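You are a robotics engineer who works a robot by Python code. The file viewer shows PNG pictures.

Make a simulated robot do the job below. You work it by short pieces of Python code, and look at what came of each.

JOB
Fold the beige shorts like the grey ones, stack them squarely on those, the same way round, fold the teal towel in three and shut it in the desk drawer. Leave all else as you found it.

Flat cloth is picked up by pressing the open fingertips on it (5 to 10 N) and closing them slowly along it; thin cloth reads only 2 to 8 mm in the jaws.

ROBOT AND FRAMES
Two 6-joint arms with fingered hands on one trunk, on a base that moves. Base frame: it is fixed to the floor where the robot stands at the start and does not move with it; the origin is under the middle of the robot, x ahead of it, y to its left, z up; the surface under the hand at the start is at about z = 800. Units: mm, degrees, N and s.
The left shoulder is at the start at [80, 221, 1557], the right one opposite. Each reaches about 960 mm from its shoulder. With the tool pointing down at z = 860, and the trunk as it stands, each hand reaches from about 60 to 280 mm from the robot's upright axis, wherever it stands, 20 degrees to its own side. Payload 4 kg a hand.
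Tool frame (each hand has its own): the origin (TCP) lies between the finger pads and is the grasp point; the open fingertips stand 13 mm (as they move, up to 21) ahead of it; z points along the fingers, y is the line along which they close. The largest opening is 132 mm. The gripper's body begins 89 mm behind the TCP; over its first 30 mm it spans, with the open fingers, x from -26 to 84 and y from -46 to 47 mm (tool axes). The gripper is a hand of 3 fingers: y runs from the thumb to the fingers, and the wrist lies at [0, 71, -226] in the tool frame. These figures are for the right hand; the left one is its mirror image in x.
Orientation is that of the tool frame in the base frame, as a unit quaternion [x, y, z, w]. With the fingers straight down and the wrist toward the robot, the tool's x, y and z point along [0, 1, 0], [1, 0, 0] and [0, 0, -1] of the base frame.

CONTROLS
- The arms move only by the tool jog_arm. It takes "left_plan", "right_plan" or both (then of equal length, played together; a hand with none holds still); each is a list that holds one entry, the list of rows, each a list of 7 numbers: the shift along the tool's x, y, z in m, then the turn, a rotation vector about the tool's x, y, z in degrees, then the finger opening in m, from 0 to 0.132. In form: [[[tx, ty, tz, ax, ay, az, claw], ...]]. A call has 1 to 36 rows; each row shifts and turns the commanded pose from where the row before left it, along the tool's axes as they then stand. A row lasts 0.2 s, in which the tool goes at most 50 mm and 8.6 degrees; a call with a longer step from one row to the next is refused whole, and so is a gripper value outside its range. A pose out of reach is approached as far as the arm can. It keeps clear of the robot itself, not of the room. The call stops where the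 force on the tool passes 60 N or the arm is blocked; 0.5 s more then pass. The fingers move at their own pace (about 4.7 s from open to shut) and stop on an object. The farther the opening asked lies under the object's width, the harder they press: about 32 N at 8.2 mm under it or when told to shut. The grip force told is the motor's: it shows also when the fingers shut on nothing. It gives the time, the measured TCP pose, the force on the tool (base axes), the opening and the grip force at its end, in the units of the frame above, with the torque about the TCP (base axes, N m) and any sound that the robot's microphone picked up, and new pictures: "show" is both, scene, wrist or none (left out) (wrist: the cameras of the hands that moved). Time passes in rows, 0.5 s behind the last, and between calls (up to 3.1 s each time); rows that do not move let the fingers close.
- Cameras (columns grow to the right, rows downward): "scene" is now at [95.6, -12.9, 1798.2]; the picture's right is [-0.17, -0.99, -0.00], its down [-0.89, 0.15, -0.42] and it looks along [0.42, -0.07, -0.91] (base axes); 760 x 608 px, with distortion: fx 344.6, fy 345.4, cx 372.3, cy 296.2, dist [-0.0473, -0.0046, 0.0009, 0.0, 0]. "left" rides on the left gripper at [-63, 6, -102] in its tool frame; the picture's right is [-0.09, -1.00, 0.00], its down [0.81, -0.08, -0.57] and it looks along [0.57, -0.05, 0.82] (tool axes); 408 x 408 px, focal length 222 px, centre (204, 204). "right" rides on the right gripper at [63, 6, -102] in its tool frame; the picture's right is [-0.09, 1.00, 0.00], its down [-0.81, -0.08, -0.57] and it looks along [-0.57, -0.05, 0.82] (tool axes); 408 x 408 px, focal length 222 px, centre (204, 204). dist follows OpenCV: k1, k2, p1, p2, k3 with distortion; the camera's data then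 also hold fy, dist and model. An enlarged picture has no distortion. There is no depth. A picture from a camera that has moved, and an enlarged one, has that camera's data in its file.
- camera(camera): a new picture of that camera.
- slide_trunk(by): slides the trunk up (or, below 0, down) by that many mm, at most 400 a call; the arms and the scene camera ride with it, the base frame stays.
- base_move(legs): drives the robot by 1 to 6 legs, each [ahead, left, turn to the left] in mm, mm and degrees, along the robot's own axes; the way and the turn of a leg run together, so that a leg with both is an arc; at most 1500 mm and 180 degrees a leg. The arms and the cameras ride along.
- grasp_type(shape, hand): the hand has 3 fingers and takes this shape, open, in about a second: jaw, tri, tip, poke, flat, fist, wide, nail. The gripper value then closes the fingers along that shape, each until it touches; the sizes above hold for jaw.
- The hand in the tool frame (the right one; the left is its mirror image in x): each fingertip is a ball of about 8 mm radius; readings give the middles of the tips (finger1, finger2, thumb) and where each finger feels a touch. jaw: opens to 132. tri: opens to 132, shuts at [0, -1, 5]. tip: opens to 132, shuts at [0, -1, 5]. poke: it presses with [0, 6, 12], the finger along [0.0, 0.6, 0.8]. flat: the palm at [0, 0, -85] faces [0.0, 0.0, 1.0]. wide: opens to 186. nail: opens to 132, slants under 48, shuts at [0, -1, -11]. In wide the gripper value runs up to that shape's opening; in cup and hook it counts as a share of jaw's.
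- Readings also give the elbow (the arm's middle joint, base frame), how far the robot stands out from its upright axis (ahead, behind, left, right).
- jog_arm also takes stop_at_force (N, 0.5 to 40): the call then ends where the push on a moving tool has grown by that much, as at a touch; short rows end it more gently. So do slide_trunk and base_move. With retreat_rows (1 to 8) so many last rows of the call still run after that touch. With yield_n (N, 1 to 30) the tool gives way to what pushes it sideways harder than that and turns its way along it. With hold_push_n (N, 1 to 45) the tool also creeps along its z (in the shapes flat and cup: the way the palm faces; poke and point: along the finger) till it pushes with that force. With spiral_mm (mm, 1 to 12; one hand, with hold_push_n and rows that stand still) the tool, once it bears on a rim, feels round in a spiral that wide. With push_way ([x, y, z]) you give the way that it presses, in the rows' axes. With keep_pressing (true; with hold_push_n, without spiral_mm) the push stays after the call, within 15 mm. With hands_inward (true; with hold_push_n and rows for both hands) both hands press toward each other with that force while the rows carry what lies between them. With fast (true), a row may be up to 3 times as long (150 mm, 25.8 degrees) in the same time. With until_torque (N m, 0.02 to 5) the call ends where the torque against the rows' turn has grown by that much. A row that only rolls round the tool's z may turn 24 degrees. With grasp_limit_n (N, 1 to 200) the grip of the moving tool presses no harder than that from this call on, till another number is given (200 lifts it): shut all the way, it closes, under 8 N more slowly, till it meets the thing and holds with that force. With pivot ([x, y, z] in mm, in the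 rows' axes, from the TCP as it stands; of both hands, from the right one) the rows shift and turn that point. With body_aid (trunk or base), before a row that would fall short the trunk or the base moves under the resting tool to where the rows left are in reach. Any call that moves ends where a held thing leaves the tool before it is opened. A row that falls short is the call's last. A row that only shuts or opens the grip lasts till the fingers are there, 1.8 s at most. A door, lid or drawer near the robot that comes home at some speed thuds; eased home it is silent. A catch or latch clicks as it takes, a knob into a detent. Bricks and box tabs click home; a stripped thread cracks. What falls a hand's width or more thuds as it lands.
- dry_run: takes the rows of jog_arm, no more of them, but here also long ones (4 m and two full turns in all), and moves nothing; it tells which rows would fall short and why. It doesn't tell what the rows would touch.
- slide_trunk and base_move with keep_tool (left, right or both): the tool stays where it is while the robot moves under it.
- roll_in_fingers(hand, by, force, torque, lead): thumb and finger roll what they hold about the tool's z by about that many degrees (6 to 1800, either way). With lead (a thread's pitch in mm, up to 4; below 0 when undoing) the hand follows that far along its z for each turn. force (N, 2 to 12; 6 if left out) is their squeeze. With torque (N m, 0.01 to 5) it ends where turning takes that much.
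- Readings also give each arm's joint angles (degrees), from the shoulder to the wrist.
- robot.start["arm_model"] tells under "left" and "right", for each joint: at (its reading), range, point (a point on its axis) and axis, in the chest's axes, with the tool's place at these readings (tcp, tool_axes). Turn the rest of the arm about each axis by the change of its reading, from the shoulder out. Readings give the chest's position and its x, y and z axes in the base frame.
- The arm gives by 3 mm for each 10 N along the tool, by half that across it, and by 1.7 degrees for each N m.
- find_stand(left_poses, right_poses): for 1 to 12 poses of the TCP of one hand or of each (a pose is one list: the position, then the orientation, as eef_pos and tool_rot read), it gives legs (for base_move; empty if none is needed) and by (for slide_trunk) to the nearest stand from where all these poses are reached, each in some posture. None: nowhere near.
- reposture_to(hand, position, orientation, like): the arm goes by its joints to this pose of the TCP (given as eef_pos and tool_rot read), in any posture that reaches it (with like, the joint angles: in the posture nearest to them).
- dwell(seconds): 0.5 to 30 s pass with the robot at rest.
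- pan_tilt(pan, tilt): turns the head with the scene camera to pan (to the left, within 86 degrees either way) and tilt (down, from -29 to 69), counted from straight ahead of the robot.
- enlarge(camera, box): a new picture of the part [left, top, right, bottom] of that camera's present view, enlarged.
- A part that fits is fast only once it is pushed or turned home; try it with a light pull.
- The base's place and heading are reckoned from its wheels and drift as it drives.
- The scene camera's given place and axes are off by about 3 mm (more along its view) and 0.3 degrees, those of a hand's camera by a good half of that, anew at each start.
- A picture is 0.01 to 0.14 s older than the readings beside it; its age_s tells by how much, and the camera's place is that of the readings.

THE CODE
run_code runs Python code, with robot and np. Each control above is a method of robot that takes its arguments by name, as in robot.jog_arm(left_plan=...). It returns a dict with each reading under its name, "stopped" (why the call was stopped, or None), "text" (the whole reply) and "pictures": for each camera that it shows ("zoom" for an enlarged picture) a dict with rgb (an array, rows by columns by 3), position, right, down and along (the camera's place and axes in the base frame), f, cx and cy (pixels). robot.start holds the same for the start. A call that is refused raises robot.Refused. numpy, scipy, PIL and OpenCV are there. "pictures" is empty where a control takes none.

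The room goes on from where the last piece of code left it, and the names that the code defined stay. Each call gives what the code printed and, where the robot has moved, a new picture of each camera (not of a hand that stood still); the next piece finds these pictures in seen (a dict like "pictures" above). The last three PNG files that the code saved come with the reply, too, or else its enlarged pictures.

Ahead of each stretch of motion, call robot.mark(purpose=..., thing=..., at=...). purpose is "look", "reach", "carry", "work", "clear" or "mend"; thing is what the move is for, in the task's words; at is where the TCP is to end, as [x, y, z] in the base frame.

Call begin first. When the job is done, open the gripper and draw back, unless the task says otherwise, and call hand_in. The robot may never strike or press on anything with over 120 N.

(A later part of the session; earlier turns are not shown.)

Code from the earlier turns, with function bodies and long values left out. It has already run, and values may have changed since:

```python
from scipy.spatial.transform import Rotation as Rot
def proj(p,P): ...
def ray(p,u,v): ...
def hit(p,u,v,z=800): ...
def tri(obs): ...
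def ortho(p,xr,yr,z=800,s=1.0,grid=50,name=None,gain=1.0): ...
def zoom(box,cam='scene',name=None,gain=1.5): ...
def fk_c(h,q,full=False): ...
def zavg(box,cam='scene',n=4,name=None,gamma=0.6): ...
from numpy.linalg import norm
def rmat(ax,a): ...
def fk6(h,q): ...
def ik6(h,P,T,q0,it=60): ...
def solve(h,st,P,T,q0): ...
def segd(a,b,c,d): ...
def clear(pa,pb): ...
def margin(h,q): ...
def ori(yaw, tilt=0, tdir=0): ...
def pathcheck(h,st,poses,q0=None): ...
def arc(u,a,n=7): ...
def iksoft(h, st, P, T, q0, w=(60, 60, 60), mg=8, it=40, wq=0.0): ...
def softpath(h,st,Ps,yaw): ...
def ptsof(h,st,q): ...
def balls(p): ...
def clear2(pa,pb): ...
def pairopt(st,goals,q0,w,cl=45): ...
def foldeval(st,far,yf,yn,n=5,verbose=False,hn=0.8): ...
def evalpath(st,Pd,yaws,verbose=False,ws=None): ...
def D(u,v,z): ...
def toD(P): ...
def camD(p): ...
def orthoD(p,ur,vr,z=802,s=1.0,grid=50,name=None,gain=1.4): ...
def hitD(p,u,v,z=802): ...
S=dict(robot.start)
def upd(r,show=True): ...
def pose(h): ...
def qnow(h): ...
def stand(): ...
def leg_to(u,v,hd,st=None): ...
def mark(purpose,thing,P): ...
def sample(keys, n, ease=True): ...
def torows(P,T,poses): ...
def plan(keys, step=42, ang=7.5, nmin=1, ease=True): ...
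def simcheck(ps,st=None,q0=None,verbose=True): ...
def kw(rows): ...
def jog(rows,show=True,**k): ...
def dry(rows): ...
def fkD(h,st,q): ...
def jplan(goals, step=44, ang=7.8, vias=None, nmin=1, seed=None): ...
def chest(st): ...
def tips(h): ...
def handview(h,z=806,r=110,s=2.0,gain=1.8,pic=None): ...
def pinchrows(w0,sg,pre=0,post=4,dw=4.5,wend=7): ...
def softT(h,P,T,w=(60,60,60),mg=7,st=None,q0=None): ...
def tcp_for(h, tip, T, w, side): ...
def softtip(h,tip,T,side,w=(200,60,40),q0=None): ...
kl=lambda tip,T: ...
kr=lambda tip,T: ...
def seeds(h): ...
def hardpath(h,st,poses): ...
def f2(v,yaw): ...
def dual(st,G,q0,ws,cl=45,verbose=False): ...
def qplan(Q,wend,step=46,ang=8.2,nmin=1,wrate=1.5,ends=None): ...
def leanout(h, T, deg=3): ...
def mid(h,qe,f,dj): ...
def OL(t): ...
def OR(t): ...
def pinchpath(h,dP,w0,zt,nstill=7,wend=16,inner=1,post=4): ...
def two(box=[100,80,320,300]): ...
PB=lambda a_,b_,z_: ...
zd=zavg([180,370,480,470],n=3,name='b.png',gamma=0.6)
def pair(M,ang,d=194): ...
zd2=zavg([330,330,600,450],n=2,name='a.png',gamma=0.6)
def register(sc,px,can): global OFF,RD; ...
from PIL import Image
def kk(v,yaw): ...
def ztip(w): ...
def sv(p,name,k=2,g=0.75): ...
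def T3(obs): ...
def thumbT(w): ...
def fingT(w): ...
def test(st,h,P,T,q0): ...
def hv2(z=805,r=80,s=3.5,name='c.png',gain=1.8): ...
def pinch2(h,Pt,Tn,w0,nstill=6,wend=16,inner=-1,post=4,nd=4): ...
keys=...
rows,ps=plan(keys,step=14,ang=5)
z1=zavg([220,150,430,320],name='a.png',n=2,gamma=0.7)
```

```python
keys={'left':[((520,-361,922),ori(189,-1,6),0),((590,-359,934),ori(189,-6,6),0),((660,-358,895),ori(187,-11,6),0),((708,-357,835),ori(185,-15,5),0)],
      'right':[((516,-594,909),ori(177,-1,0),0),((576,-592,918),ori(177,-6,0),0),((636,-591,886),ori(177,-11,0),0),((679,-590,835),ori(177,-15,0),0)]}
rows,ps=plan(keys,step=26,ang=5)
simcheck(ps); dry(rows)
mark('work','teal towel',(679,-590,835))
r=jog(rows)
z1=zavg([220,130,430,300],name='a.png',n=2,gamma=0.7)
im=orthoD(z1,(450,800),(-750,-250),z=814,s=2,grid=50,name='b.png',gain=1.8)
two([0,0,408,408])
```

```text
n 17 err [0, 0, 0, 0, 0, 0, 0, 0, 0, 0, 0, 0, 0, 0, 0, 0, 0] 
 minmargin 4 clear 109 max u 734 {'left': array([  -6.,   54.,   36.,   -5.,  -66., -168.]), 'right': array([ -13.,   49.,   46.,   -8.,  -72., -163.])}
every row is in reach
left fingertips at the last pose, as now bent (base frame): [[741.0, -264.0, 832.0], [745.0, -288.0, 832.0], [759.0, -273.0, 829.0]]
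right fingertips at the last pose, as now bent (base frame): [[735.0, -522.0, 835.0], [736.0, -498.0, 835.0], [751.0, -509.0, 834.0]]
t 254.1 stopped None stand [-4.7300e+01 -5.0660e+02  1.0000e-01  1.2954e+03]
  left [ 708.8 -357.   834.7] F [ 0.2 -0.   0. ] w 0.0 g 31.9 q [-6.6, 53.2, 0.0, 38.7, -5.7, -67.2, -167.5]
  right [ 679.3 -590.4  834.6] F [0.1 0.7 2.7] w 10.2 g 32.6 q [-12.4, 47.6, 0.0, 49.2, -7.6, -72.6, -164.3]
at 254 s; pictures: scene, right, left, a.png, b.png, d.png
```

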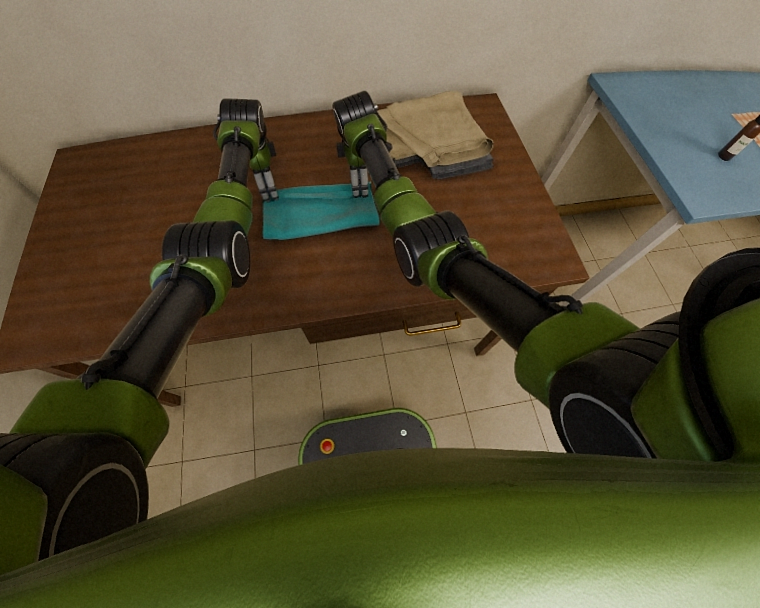

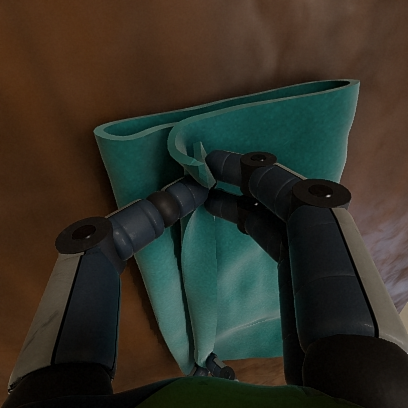

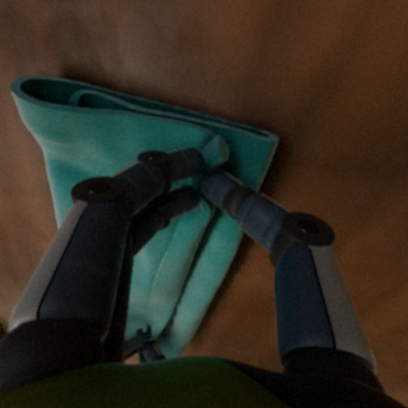

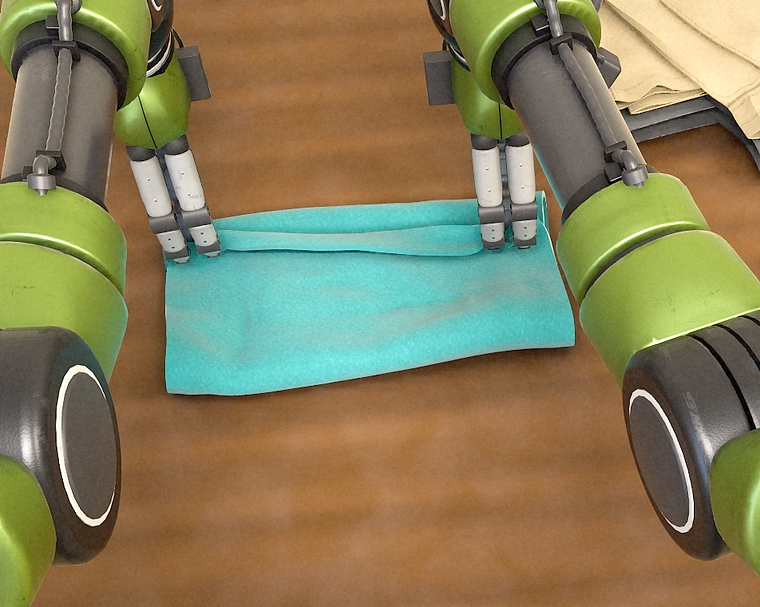

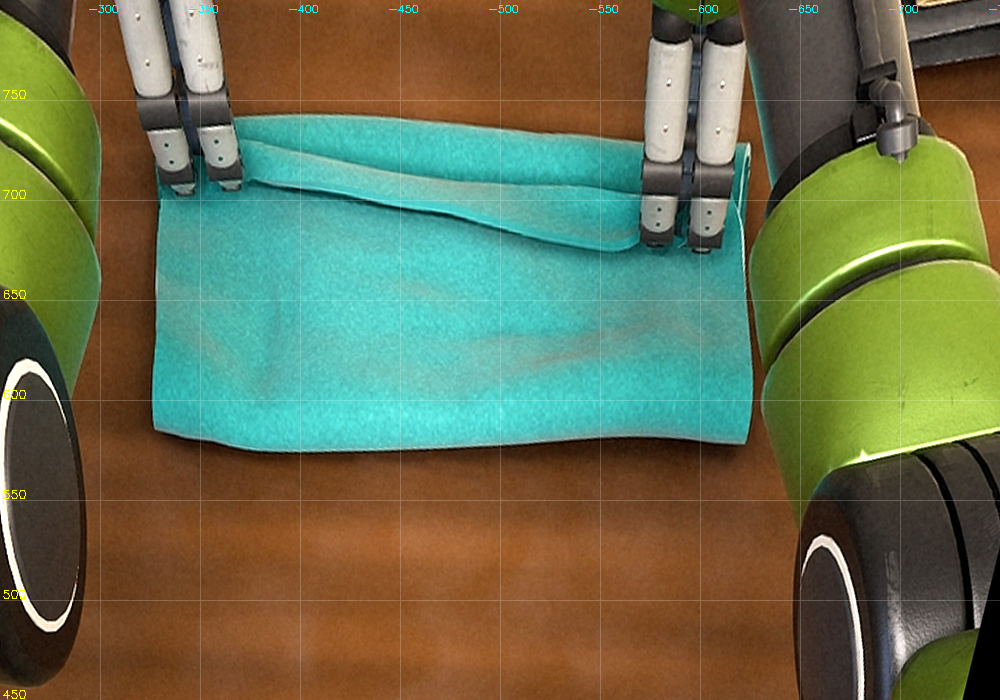

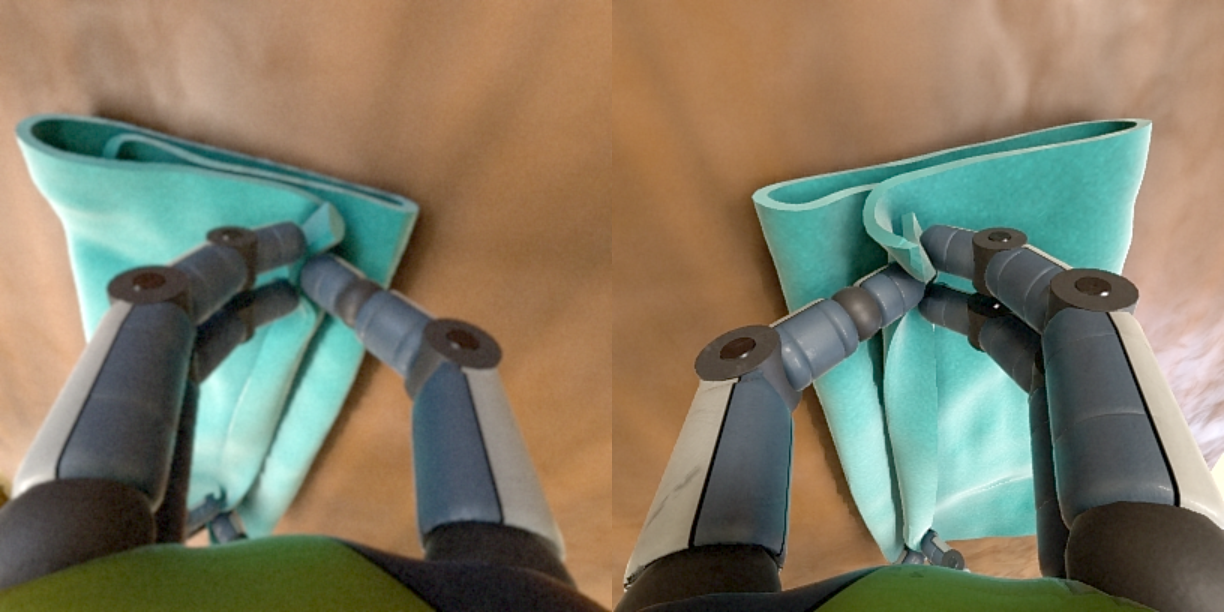

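```python
ps={}
for h,yaw,td,z0,D_,wst in (('left',185,5,829,42,5),('right',177,0,832,52,14)):
    P,T=pose(h); f0=tips(h)[:2].mean(0); t0=T.T@(f0-P); print(h,np.round(f0),t0)
    fr=[0,0.04,0.12,0.24,0.38,0.54,0.70,0.85,0.96,1.0,1.0,1.0]
    tl=[-14,-12,-10,-8,-6,-5,-4,-3,-3,-2,-1,0]
    zz=[f0[2],(f0[2]+z0)/2,z0,z0,z0,z0,z0,z0,z0+3,z0+14,z0+30,z0+42]
    L=[]
    for i,(t,f,z) in enumerate(zip(tl,fr,zz)):
        w=min(32,wst+5*i); b=min(1,(i+1)/4); Tn=ori(yaw,t,td); ft=np.array([f0[0]+D_*f,f0[1]+(3 if h=='left' else -8)*f,z])
        L.append((ft-Tn@(b*fingT(w)+(1-b)*t0),Tn,w))
    ps[h]=L; print(np.round([(p+t@thumbT(w))[[0,2]] for p,t,w in L]).tolist())
rows={h:torows(*pose(h),ps[h]) for h in ps}
print(np.round(np.array(rows['left'])[:,:3]*1000).tolist(),np.round(np.array(rows['right'])[:,:3]*1000).tolist())
simcheck(ps); dry(rows)
```

```text
left [ 700. -358.  831.] [-7.35583254e-15  8.05000000e+00  5.80000000e+00]
[[719.0, 828.0], [725.0, 827.0], [734.0, 825.0], [746.0, 825.0], [757.0, 826.0], [769.0, 826.0], [778.0, 827.0], [784.0, 828.0], [789.0, 831.0], [790.0, 843.0], [790.0, 859.0], [790.0, 872.0]]
right [ 670. -590.  834.] [-0.4   9.2   3.35]
[[695.0, 827.0], [703.0, 827.0], [714.0, 826.0], [728.0, 827.0], [738.0, 828.0], [747.0, 829.0], [755.0, 830.0], [763.0, 831.0], [768.0, 834.0], [771.0, 846.0], [771.0, 862.0], [771.0, 875.0]]
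[[-0.0, -1.0, -0.0], [0.0, -4.0, 0.0], [0.0, -7.0, 0.0], [0.0, -9.0, -1.0], [0.0, -8.0, -2.0], [0.0, -9.0, -1.0], [0.0, -8.0, -1.0], [0.0, -6.0, -1.0], [0.0, -4.0, -3.0], [0.0, -1.0, -11.0], [0.0, 1.0, -16.0], [-0.0, 0.0, -12.0]] [[-0.0, -2.0, -1.0], [0.0, -5.0, -1.0], [0.0, -8.0, -1.0], [1.0, -11.0, -2.0], [1.0, -9.0, -2.0], [1.0, -8.0, -1.0], [1.0, -8.0, -1.0], [1.0, -8.0, -1.0], [1.0, -6.0, -3.0], [0.0, -1.0, -12.0], [0.0, 1.0, -16.0], [0.0, 0.0, -12.0]]
n 12 err [0, 0, 0, 0, 0, 0, 0, 0, 0, 0, 0, 0] 
 minmargin 4 clear 120 max u 770 {'left': array([  -6.,   53.,   44.,   -8.,  -58., -167.]), 'right': array([ -12.,   51.,   49.,  -11.,  -61., -163.])}
every row is in reach
left fingertips at the last pose, as now bent (base frame): [[799.0, -254.0, 871.0], [803.0, -278.0, 871.0], [817.0, -263.0, 873.0]]
right fingertips at the last pose, as now bent (base frame): [[803.0, -524.0, 876.0], [804.0, -500.0, 876.0], [817.0, -511.0, 880.0]]
at 254 s; pictures: scene
```

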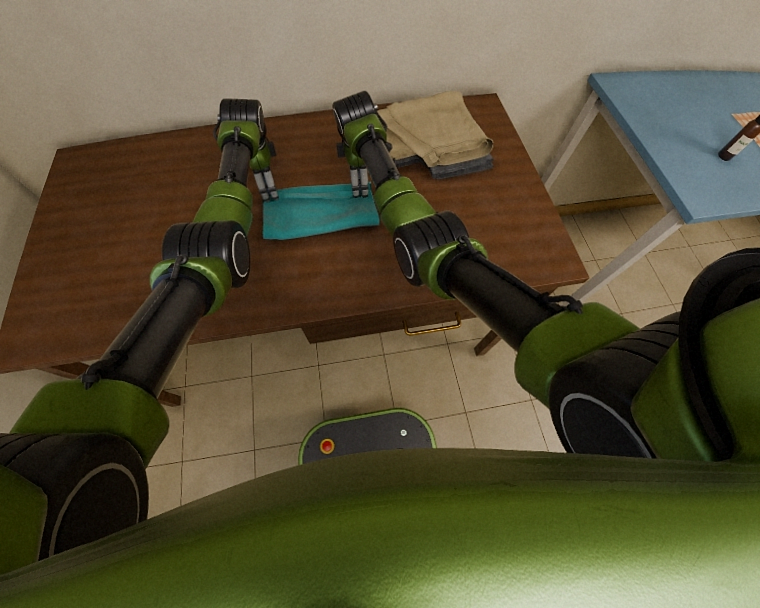

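```python
ps['right']=[(p+[0,0,2],t,w) for p,t,w in ps['right']]
REL=ps
rows={h:torows(*pose(h),ps[h][:5]) for h in ps}
mark('work','teal towel',ps['right'][8][0])
r=jog(rows)
print(np.round(tips('left')),np.round(tips('right')))
z1=zavg([240,150,400,260],name='a.png',n=2,gamma=0.7)
two([60,60,340,340])
```

```text
t 256.5 stopped None stand [-4.7300e+01 -5.0660e+02  1.0000e-01  1.2954e+03]
  left [ 736.6 -354.8  832.1] F [-0.7  0.2  0.2] w 24.8 g 0.1 q [-6.5, 50.7, 0.0, 42.3, -7.2, -59.6, -166.7]
  right [ 714.2 -594.   837.1] F [-0.6 -0.9  0.9] w 31.6 g 0.1 q [-12.1, 47.0, 0.0, 50.0, -10.0, -64.1, -163.0]
[[ 714. -345.  830.]
 [ 716. -369.  830.]
 [ 758. -353.  825.]] [[ 689. -605.  834.]
 [ 691. -581.  835.]
 [ 739. -595.  830.]]
at 257 s; pictures: scene, right, left, a.png, d.png
```

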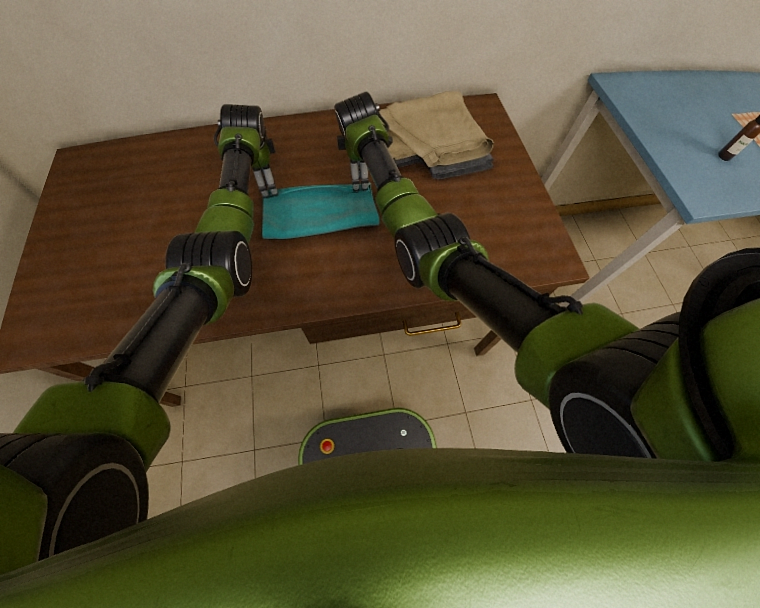

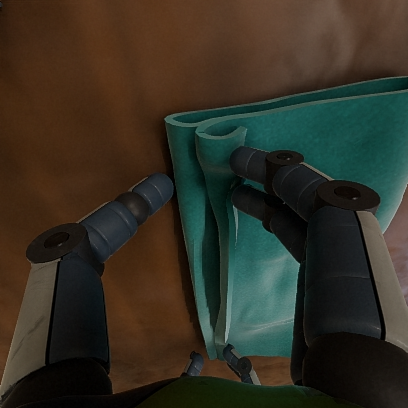

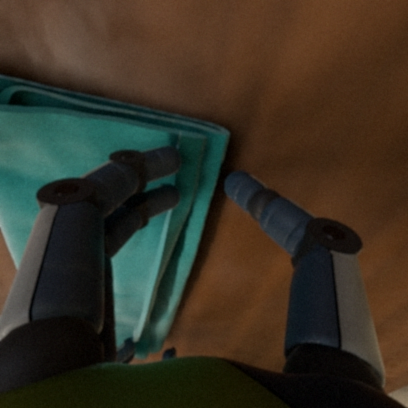

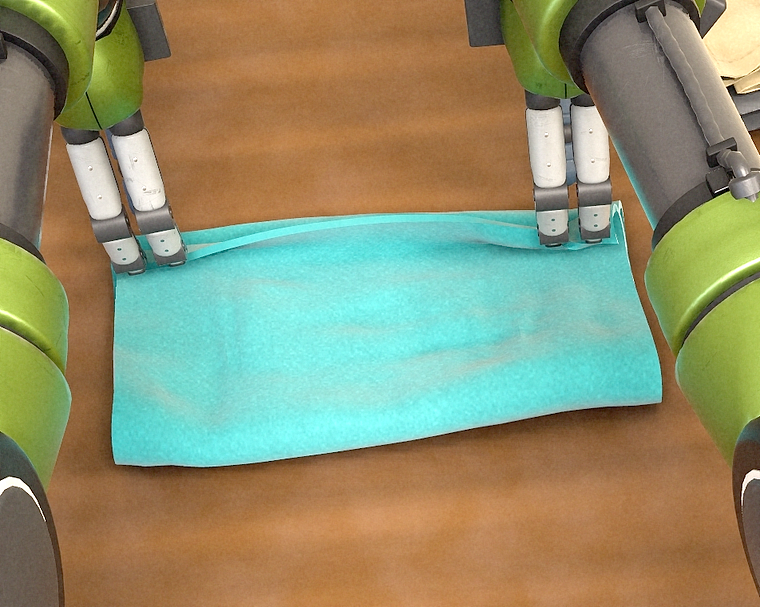

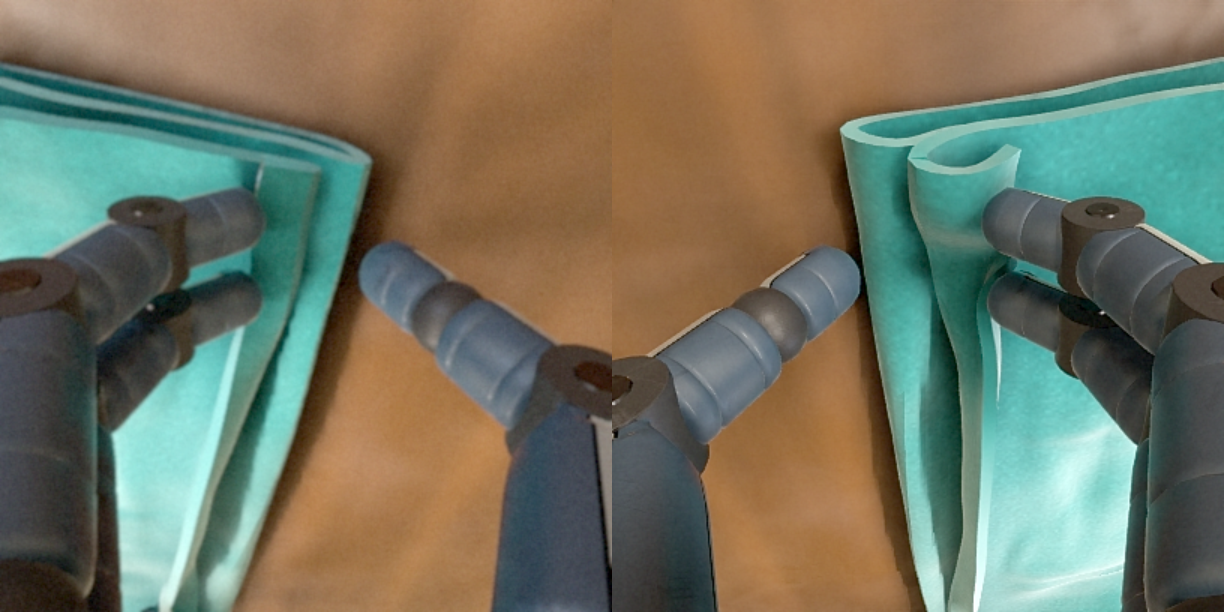

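```python
ps={'left':REL['left'][5:],'right':[(p+[2*min(i+1,3),0,-2],t,w) for i,(p,t,w) in enumerate(REL['right'][5:])]}
rows={h:torows(*pose(h),ps[h]) for h in ps}
simcheck(ps); dry(rows)
mark('clear','teal towel',ps['right'][-1][0])
r=jog(rows)
z1=zavg([240,150,400,260],name='a.png',n=2,gamma=0.7)
im=orthoD(z1,(500,800),(-700,-250),z=816,s=2,grid=50,name='b.png',gain=1.8)
two([0,0,408,408])
```

```text
n 7 err [0, 0, 0, 0, 0, 0, 0] 
 minmargin 5 clear 124 max u 770 {'left': array([  -6.,   53.,   44.,   -8.,  -58., -167.]), 'right': array([ -12.,   52.,   46.,  -11.,  -60., -163.])}
every row is in reach
left fingertips at the last pose, as now bent (base frame): [[786.0, -257.0, 872.0], [791.0, -280.0, 872.0], [830.0, -261.0, 873.0]]
right fingertips at the last pose, as now bent (base frame): [[795.0, -524.0, 873.0], [794.0, -500.0, 874.0], [843.0, -510.0, 875.0]]
t 262.3 stopped None stand [-4.7300e+01 -5.0660e+02  1.0000e-01  1.2954e+03]
  left [ 764.8 -352.6  876.5] F [0.4 0.6 0.5] w 31.2 g 0.0 q [-6.6, 51.4, 0.0, 47.1, -8.9, -59.1, -166.6]
  right [ 752.1 -598.8  878.4] F [-0.2 -0.6  0. ] w 30.8 g 0.1 q [-11.3, 50.5, 0.0, 49.4, -10.5, -61.0, -163.4]
at 262 s; pictures: scene, right, left, a.png, b.png, d.png
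```

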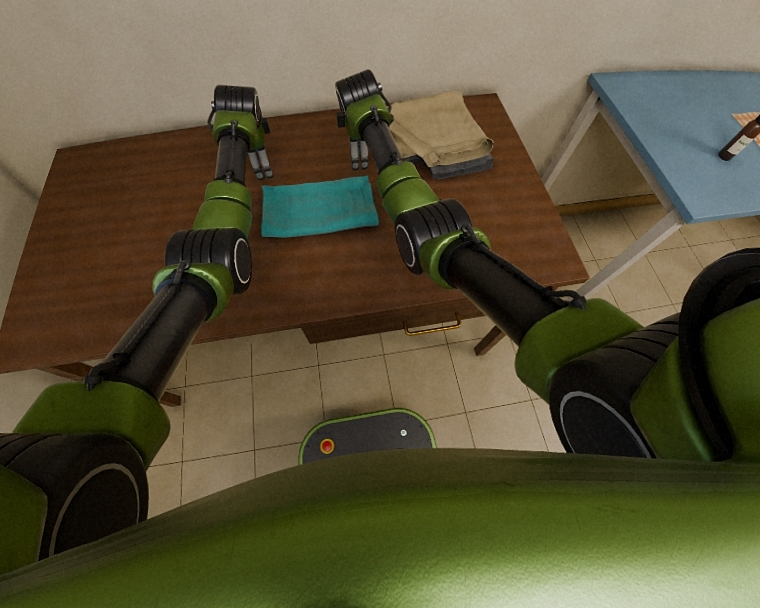

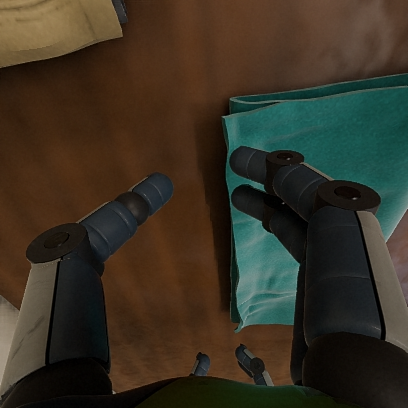

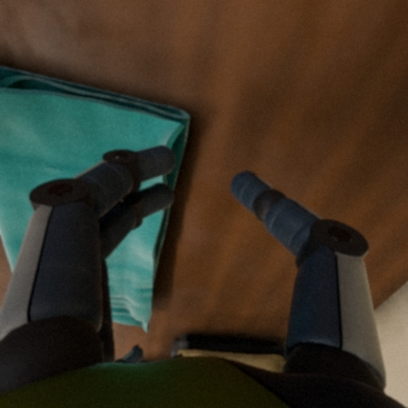

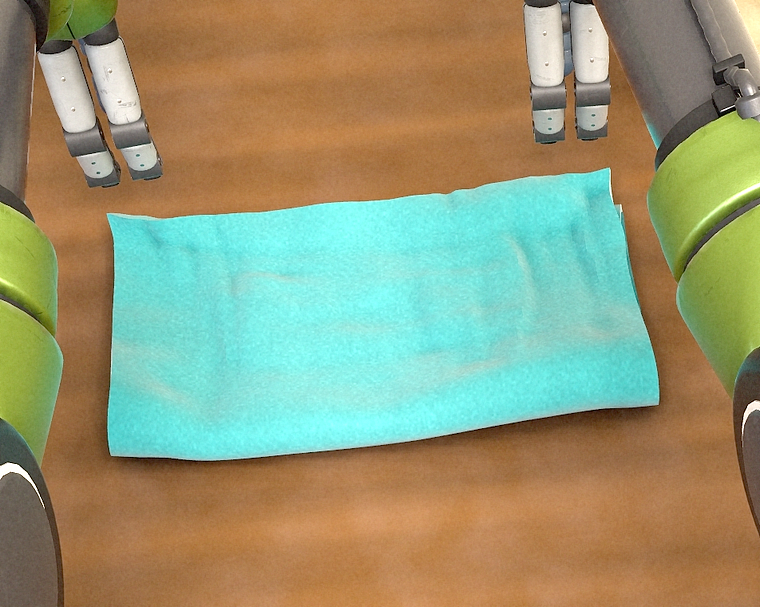

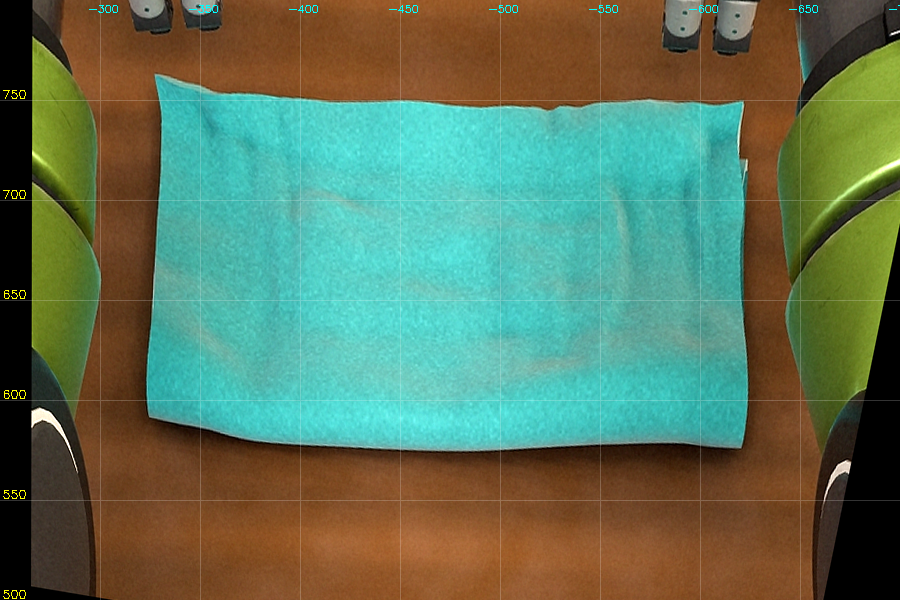

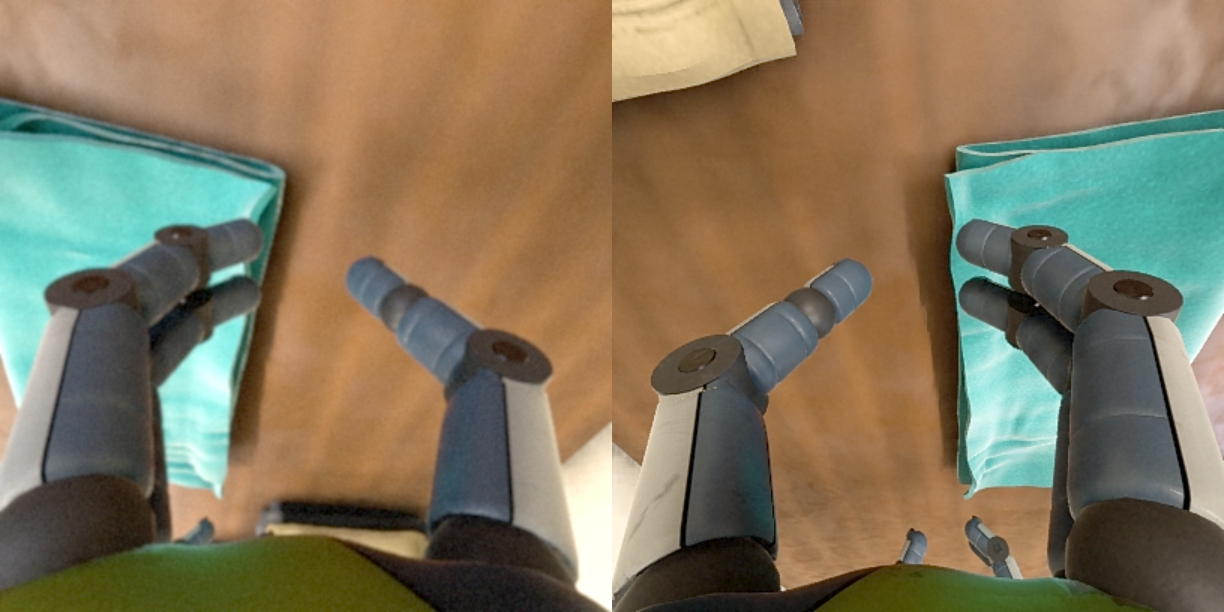

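```python
zh=zavg([385,290,485,360],n=5,name='a.png',gamma=0.6)
zw=zavg([280,250,600,400],n=4,name='b.png',gamma=0.5)
zold=dict(robot.enlarge(camera='scene',box=[240,150,430,360])['pictures']['zoom'])
zold['position']=np.array(zold['position'])+[1.0,0,199.6]
print(zold['position'],zh['position'])
```

```text
[ 112.4 -492.5 1736.1] [ 111.4 -492.5 1536.5]
at 262 s; pictures: a.png, b.png
```

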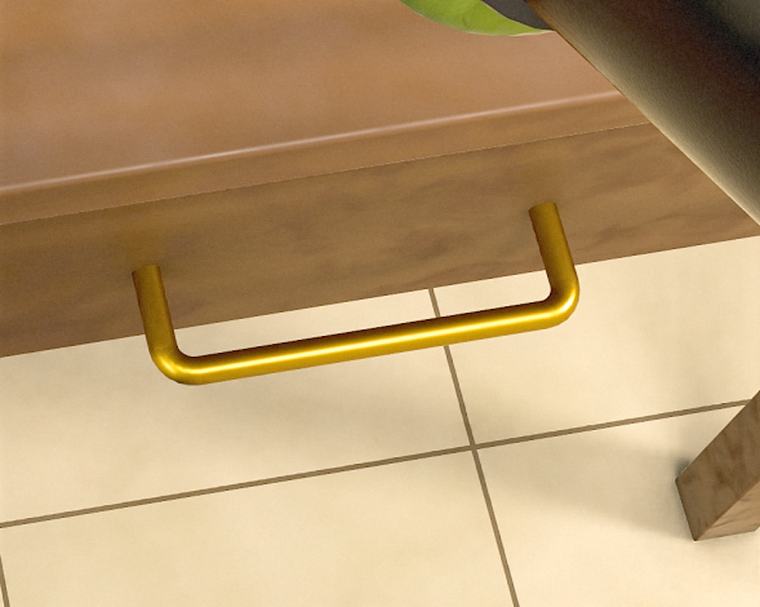

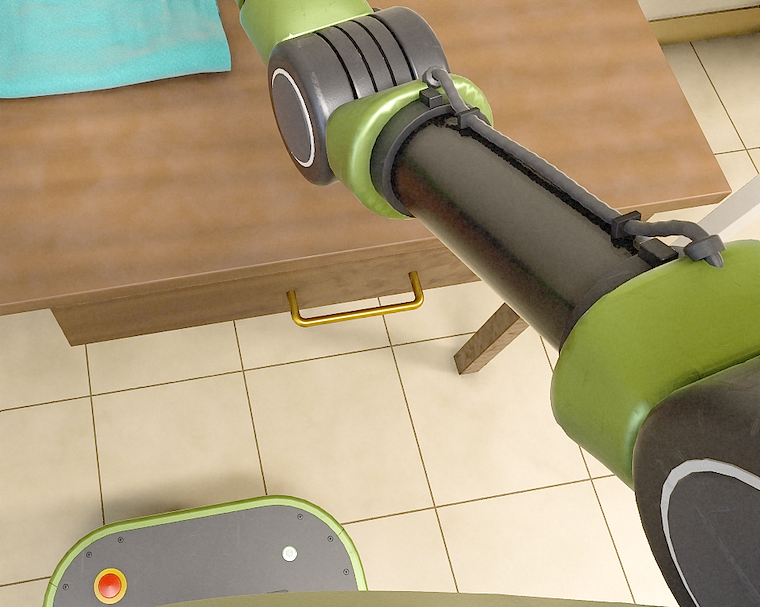

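```python
print('Lroot',T3([(zh,145,269),(zold,565.5,561)]))
print('Rroot',T3([(zh,542,207),(zold,690.5,541)]))
print('Lbend',T3([(zh,172,366),(zold,573,590)]))
print('Rbend',T3([(zh,561,304),(zold,694.5,572)]))
print('front LL',T3([(zw,71,346),(zold,325,600)]))
def hitU(p,u,v,U):
    o=toD(np.asarray(p['position'])); d=toD(np.asarray(p['position'])+ray(p,u,v))-o
    return np.round(o+d*(U-o[0])/d[0],1)
print('desk edge top',hitD(zh,300,141,800),hitD(zh,20,186,800))
for U in (350,355,360,365):
    print(U,'under edge',hitU(zh,300,176,U),'roots',hitU(zh,145,269,U),hitU(zh,542,207,U),'bottom',hitU(zh,300,309,U),'LL',hitU(zw,71,346,U),'UL',hitU(zw,48,309,U))
for z in (700,710,720): print(z,'bar',hitD(zh,200,369,z),hitD(zh,540,314,z),'posts',hitD(zh,155,320,z),hitD(zh,556,260,z))
print(toD(np.array(zh['position'])))
Image.fromarray(np.clip(255*(zd['rgb']/200.)**0.6,0,255).astype(np.uint8)).save('a.png')
Image.fromarray(np.clip(255*(zd2['rgb']/200.)**0.6,0,255).astype(np.uint8)).save('b.png')
print(zd['position'],zd2['position'])
```

```text
Lroot (array([ 346., -649.,  717.]), [array([2.2, 0.5]), array([-0.7, -0.2])])
Rroot (array([ 348., -788.,  712.]), [array([2.2, 1.2]), array([-0.7, -0.4])])
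Lbend (array([ 322., -655.,  685.]), [array([0.1, 0. ]), array([-0., -0.])])
Rbend (array([ 312., -783.,  716.]), [array([0.3, 0.2]), array([-0.1, -0.1])])
front LL (array([ 501., -331.,  187.]), [array([-2.8,  1. ]), array([ 3. , -1.2])])
desk edge top [ 350.3 -690.7  800. ] [ 349.8 -602.4  800. ]
350 under edge [ 350.  -694.6  771.6] roots [ 350.  -649.6  708.4] [ 350.  -789.1  707.7] bottom [ 350.  -713.3  640.4] LL [ 350.  -396.1  641.4] UL [ 350.  -393.5  768.7]
355 under edge [ 355.  -697.6  758.9] roots [ 355.  -651.8  694.7] [ 355.  -793.7  693.9] bottom [ 355.  -716.6  625.5] LL [ 355.  -394.1  626.5] UL [ 355.  -391.5  755.9]
360 under edge [ 360.  -700.6  746.1] roots [ 360.  -654.   680.9] [ 360.  -798.3  680.1] bottom [ 360.  -719.9  610.5] LL [ 360.  -392.1  611.6] UL [ 360.  -389.5  743.1]
365 under edge [ 365.  -703.6  733.4] roots [ 365.  -656.3  667.1] [ 365.  -802.8  666.3] bottom [ 365.  -723.2  595.6] LL [ 365.  -390.1  596.7] UL [ 365.  -387.5  730.4]
700 bar [ 314.6 -661.9  700. ] [ 314.7 -780.4  700. ] posts [ 334.3 -650.5  700. ] [ 332.9 -791.2  700. ]
710 bar [ 311.4 -660.1  710. ] [ 311.5 -777.3  710. ] posts [ 330.9 -648.9  710. ] [ 329.5 -787.9  710. ]
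720 bar [ 308.3 -658.4  720. ] [ 308.4 -774.1  720. ] posts [ 327.5 -647.3  720. ] [ 326.1 -784.6  720. ]
[  49.59865853 -515.22715909 1536.5       ]
[ 332.4 -810.3 1567.1] [ 109.5 -493.5 1821.4]
at 262 s; pictures: a.png, b.png
```

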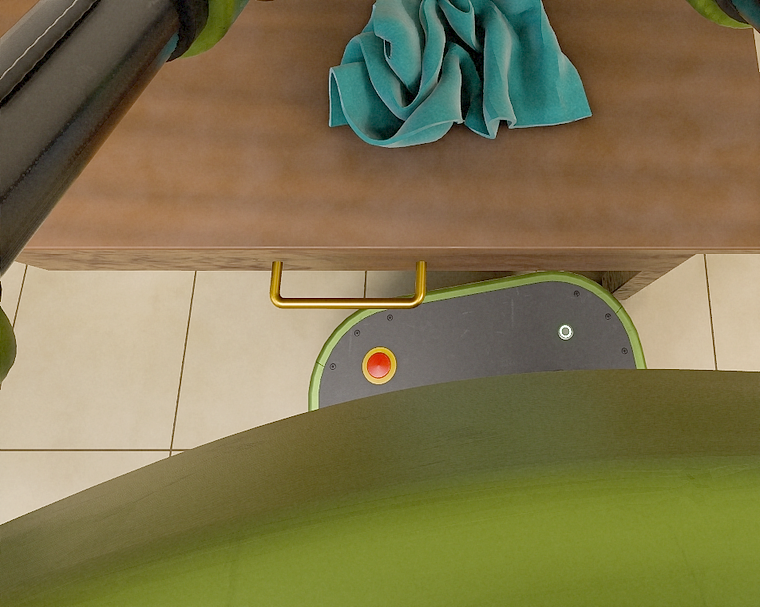

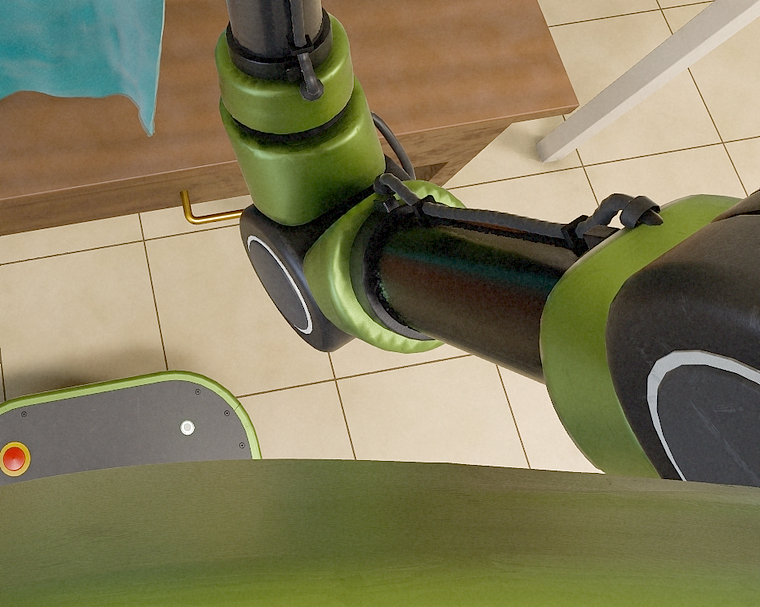

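```python
def toolpt(px,x0,cam=(63,6,-102)):
    right=np.array([-0.09,1.0,0.0]);down=np.array([-0.81,-0.08,-0.57]);al=np.array([-0.57,-0.05,0.82])
    d=al+right*(px[0]-204)/222+down*(px[1]-204)/222; o=np.array(cam,float)
    return np.round(o+d*(x0-o[0])/d[0],1)
print('w31 thumb: tip',toolpt((159,187),0),'mid',toolpt((133,205),4),'knuckle',toolpt((55,243),11),'knuckle edge',toolpt((27,250),11),'prox',toolpt((12,380),9))
print('w31 finger: tip',toolpt((243,161),12),'mid',toolpt((285,157),21),'knuckle',toolpt((346,194),23),toolpt((380,200),23))
print('w13 thumb: tip',toolpt((188,191),0),'mid',toolpt((160,208),4),'knuckle',toolpt((78,235),11),toolpt((50,245),11),toolpt((10,380),9))
print('w56 thumb: tip',toolpt((137,189),0),'mid',toolpt((113,207),4),'knuckle',toolpt((36,249),11),toolpt((5,258),11))
print(S['right_fingertips'])
pr=zavg([0,100,408,408],cam='right',n=2); sv(pr,'a.png')
```

```text
w31 thumb: tip [  0.  -25.7   9.1] mid [  4.  -34.1 -13.5] knuckle [ 11.  -52.6 -44.6] knuckle edge [ 11.  -61.4 -47.2] prox [  9.  -40.6 -84.5]
w31 finger: tip [12.  22.8  8.6] mid [ 21.   38.3 -10.4] knuckle [ 23.   46.1 -44.8] [ 23.   53.5 -49. ]
w13 thumb: tip [ 0.  -8.3  2.2] mid [  4.  -20.  -17.7] knuckle [ 11.  -45.7 -41.1] [ 11.  -54.  -45.4] [  9.  -41.  -84.5]
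w56 thumb: tip [  0.  -38.7   8.8] mid [  4.  -44.  -13.9] knuckle [ 11.  -58.2 -47. ] [ 11.  -67.2 -50.4]
[[12.1, 23.9, 5.9], [-12.1, 23.4, 4.7], [-0.7, -25.4, 4.3]]
at 262 s; pictures: a.png
```

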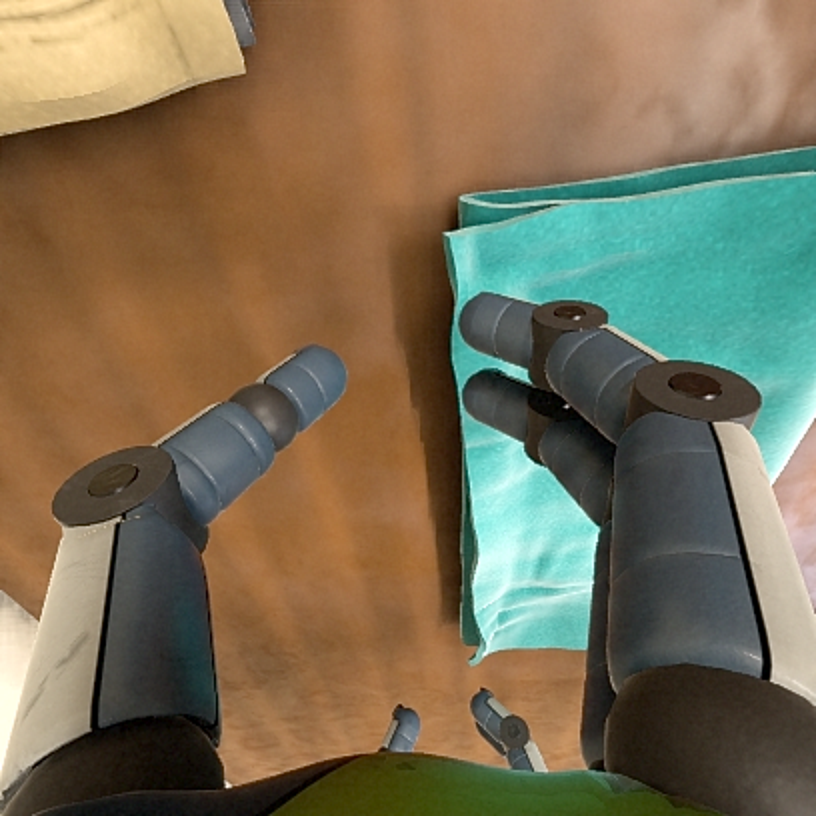

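```python
def shiftp(P,st):
    s0=stand(); return np.array(P,float)+[s0[0]-st[0],s0[1]-st[1],s0[3]-st[3]]
def probe(keys,st):
    rows={}
    for h,ks in keys.items():
        L=[(shiftp(P,st),T,w) for P,T,w in ks]; rows[h]=torows(*pose(h),L)
    print(robot.dry_run(**kw(rows))['text'].split('\nright fingertips')[0].split('\nleft fingertips')[0])
for st in [(-235,-540,0,1295),(-235,-507,0,1295),(-260,-540,0,1295)]:
  for yaw,td,t,gv in [(180,0,40,-690),(172,352,40,-690),(172,0,40,-680)]:
    T=ori(yaw,t,td); q=qnow('right'); out=[]
    for P in [(500,-620,900),(290,gv,850),(280,gv,750),(318,gv,699),(250,gv,699),(190,gv,699),(130,gv,699),(70,gv,699)]:
        q,e=test(st,'right',P,T,q); out.append((np.round(q).astype(int).tolist(),round(e)))
    print(st,yaw,td,gv,'xaxis',np.round(T[:,0],2)); print('   ',out[1],out[3],out[5],out[7])
```

```text
(-235, -540, 0, 1295) 180 0 -690 xaxis [-0. -1. -0.]
    ([-17, -18, 124, -35, -30, -146], 0) ([-16, -13, 94, -86, -15, -92], 0) ([-28, -30, 106, -97, -27, -77], 0) ([-71, -42, 110, -87, -69, -70], 0)
(-235, -540, 0, 1295) 172 352 -690 xaxis [-0.14 -0.99  0.  ]
    ([-23, -17, 122, -52, -40, -130], 0) ([-21, -11, 92, -86, -28, -90], 0) ([-35, -28, 104, -90, -42, -81], 0) ([-75, -38, 109, -83, -80, -72], 0)
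(-235, -540, 0, 1295) 172 0 -680 xaxis [-0.11 -0.99 -0.09]
    ([-21, -17, 123, -47, -37, -129], 0) ([-19, -12, 93, -85, -24, -86], 0) ([-33, -29, 105, -91, -38, -75], 0) ([-75, -39, 110, -84, -77, -67], 0)
(-235, -507, 0, 1295) 180 0 -690 xaxis [-0. -1. -0.]
    ([-10, -20, 125, -22, -27, -158], 0) ([-9, -14, 95, -85, -9, -94], 0) ([-17, -32, 107, -107, -17, -69], 0) ([-59, -46, 111, -94, -58, -67], 0)
(-235, -507, 0, 1295) 172 352 -690 xaxis [-0.14 -0.99  0.  ]
    ([-16, -18, 124, -45, -35, -136], 0) ([-14, -13, 94, -86, -22, -90], 0) ([-26, -30, 106, -94, -33, -78], 0) ([-69, -43, 110, -86, -74, -70], 0)
(-235, -507, 0, 1295) 172 0 -680 xaxis [-0.11 -0.99 -0.09]
    ([-14, -19, 124, -39, -32, -137], 0) ([-13, -13, 94, -85, -18, -87], 0) ([-23, -31, 106, -96, -28, -72], 0) ([-67, -44, 111, -87, -70, -64], 0)
(-260, -540, 0, 1295) 180 0 -690 xaxis [-0. -1. -0.]
    ([-16, -15, 121, -32, -30, -149], 0) ([-14, -9, 91, -84, -14, -94], 0) ([-24, -27, 104, -95, -24, -80], 0) ([-56, -41, 110, -92, -55, -72], 0)
(-260, -540, 0, 1295) 172 352 -690 xaxis [-0.14 -0.99  0.  ]
    ([-21, -13, 119, -49, -39, -132], 0) ([-19, -8, 89, -85, -27, -90], 0) ([-31, -25, 103, -89, -38, -83], 0) ([-63, -37, 109, -86, -69, -74], 0)
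(-260, -540, 0, 1295) 172 0 -680 xaxis [-0.11 -0.99 -0.09]
    ([-20, -14, 120, -44, -36, -132], 0) ([-18, -8, 90, -84, -23, -87], 0) ([-29, -26, 103, -90, -34, -77], 0) ([-62, -38, 109, -87, -65, -68], 0)
at 262 s; pictures: none, as the robot has not moved
```

```python
for st in [(-235,-540,0,1295),(-235,-515,0,1295),(-215,-530,0,1295)]:
    T=ori(175,40,355); gv=-700
    print(st)
    probe({'right':[((P),T,30) for P in [(500,-620,900),(290,gv,850),(280,gv,750),(318,gv,699),(280,gv,699),(240,gv,699),(200,gv,699),(160,gv,699),(130,gv,699),(100,gv,699),(80,gv,699),(60,gv,699),(45,gv,715),(60,gv,800),(200,-650,880)]]},st)
```

```text
(-235, -540, 0, 1295)
every row is in reach
(-235, -515, 0, 1295)
every row is in reach
(-215, -530, 0, 1295)
every row is in reach
at 262 s; pictures: scene
```

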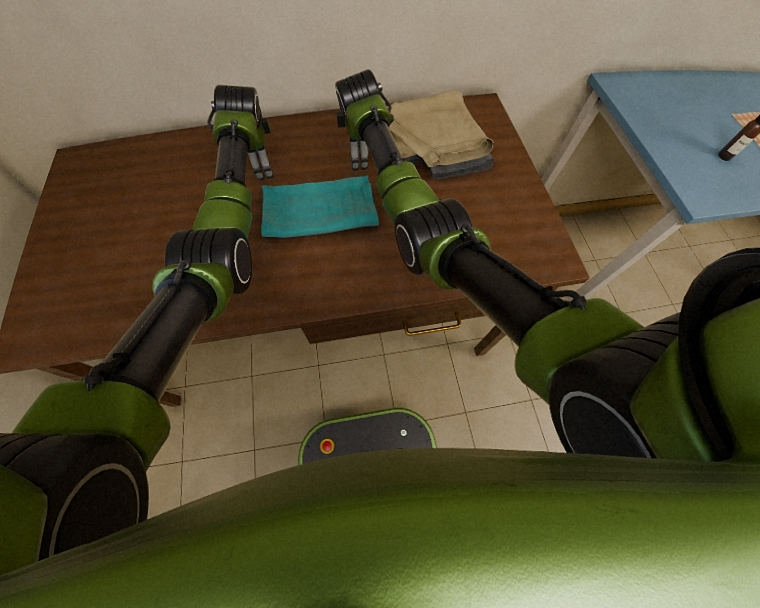

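```python
st=(-215,-530,0,1295); qL=qnow('left');qR=qnow('right')
for P,t,vl,vr in [((603,0,860),12,-368,-583),((603,0,822),12,-368,-583),((620,0,822),8,-368,-583),((560,0,990),12,-390,-605),((400,0,990),12,-490,-705),((320,0,900),15,-490,-705),((320,0,830),15,-490,-705),((200,0,680),25,-490,-705),((170,0,675),4,-490,-705),((170,0,850),4,-490,-705)]:
    qL,a=test(st,'left',(P[0],vl,P[2]),ori(188,t,0),qL); qR,b=test(st,'right',(P[0],vr,P[2]),ori(174,t,0),qR)
    print(P,t,np.round(qL),round(a,1),np.round(qR),round(b,1))
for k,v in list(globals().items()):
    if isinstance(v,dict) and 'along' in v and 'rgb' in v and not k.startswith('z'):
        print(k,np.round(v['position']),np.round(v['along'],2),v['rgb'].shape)
```

```text
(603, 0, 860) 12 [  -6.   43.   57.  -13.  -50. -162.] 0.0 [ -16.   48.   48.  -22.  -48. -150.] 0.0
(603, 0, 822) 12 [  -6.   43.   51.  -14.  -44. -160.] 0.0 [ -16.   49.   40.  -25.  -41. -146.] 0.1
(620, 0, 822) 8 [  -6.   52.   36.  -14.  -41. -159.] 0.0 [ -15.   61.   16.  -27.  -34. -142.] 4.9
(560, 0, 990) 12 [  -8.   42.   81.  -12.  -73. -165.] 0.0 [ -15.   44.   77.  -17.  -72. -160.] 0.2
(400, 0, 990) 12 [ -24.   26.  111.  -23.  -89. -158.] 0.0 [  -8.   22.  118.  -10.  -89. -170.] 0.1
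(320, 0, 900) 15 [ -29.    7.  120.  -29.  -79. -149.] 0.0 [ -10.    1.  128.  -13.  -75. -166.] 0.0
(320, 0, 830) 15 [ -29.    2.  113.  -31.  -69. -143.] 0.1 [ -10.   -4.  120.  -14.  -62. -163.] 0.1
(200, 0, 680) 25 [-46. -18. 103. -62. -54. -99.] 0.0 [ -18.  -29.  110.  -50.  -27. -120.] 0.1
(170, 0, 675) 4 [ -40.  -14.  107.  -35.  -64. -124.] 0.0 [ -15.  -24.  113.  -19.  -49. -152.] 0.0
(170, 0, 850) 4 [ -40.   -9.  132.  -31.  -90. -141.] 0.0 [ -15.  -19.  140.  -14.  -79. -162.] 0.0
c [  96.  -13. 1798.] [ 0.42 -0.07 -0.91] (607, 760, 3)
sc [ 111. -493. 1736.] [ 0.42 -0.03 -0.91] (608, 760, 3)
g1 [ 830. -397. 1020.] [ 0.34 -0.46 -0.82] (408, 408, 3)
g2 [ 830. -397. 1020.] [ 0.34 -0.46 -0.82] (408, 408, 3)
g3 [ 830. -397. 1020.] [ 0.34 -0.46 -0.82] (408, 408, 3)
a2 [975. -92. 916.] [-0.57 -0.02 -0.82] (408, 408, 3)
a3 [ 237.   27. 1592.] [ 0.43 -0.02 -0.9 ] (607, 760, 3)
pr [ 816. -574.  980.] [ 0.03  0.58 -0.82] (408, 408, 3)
at 262 s; pictures: none, as the robot has not moved
```

```python
mark('look','desk drawer',pose('right')[0])
r=robot.pan_tilt(pan=-86,tilt=55); upd(r)
pb=r['pictures']['scene']
Image.fromarray(np.clip(pb['rgb']*1.5,0,255).astype(np.uint8)).save('a.png')
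im=orthoD(pb,(-1200,500),(-1800,0),z=0,s=0.5,grid=200,name='b.png',gain=1.6)
```

```text
t 264.2 stopped None stand [-4.7300e+01 -5.0660e+02  1.0000e-01  1.2954e+03]
  left [ 765.1 -352.5  876.9] F [0.3 0.4 0.9] w 31.2 g 0.0 q [-6.6, 51.5, 0.0, 47.1, -8.9, -59.1, -166.7]
  right [ 752.1 -598.8  878.2] F [-0.1 -0.2 -0.1] w 30.8 g 0.1 q [-11.3, 50.5, 0.0, 49.4, -10.5, -61.0, -163.4]
at 264 s; pictures: scene, a.png, b.png
```

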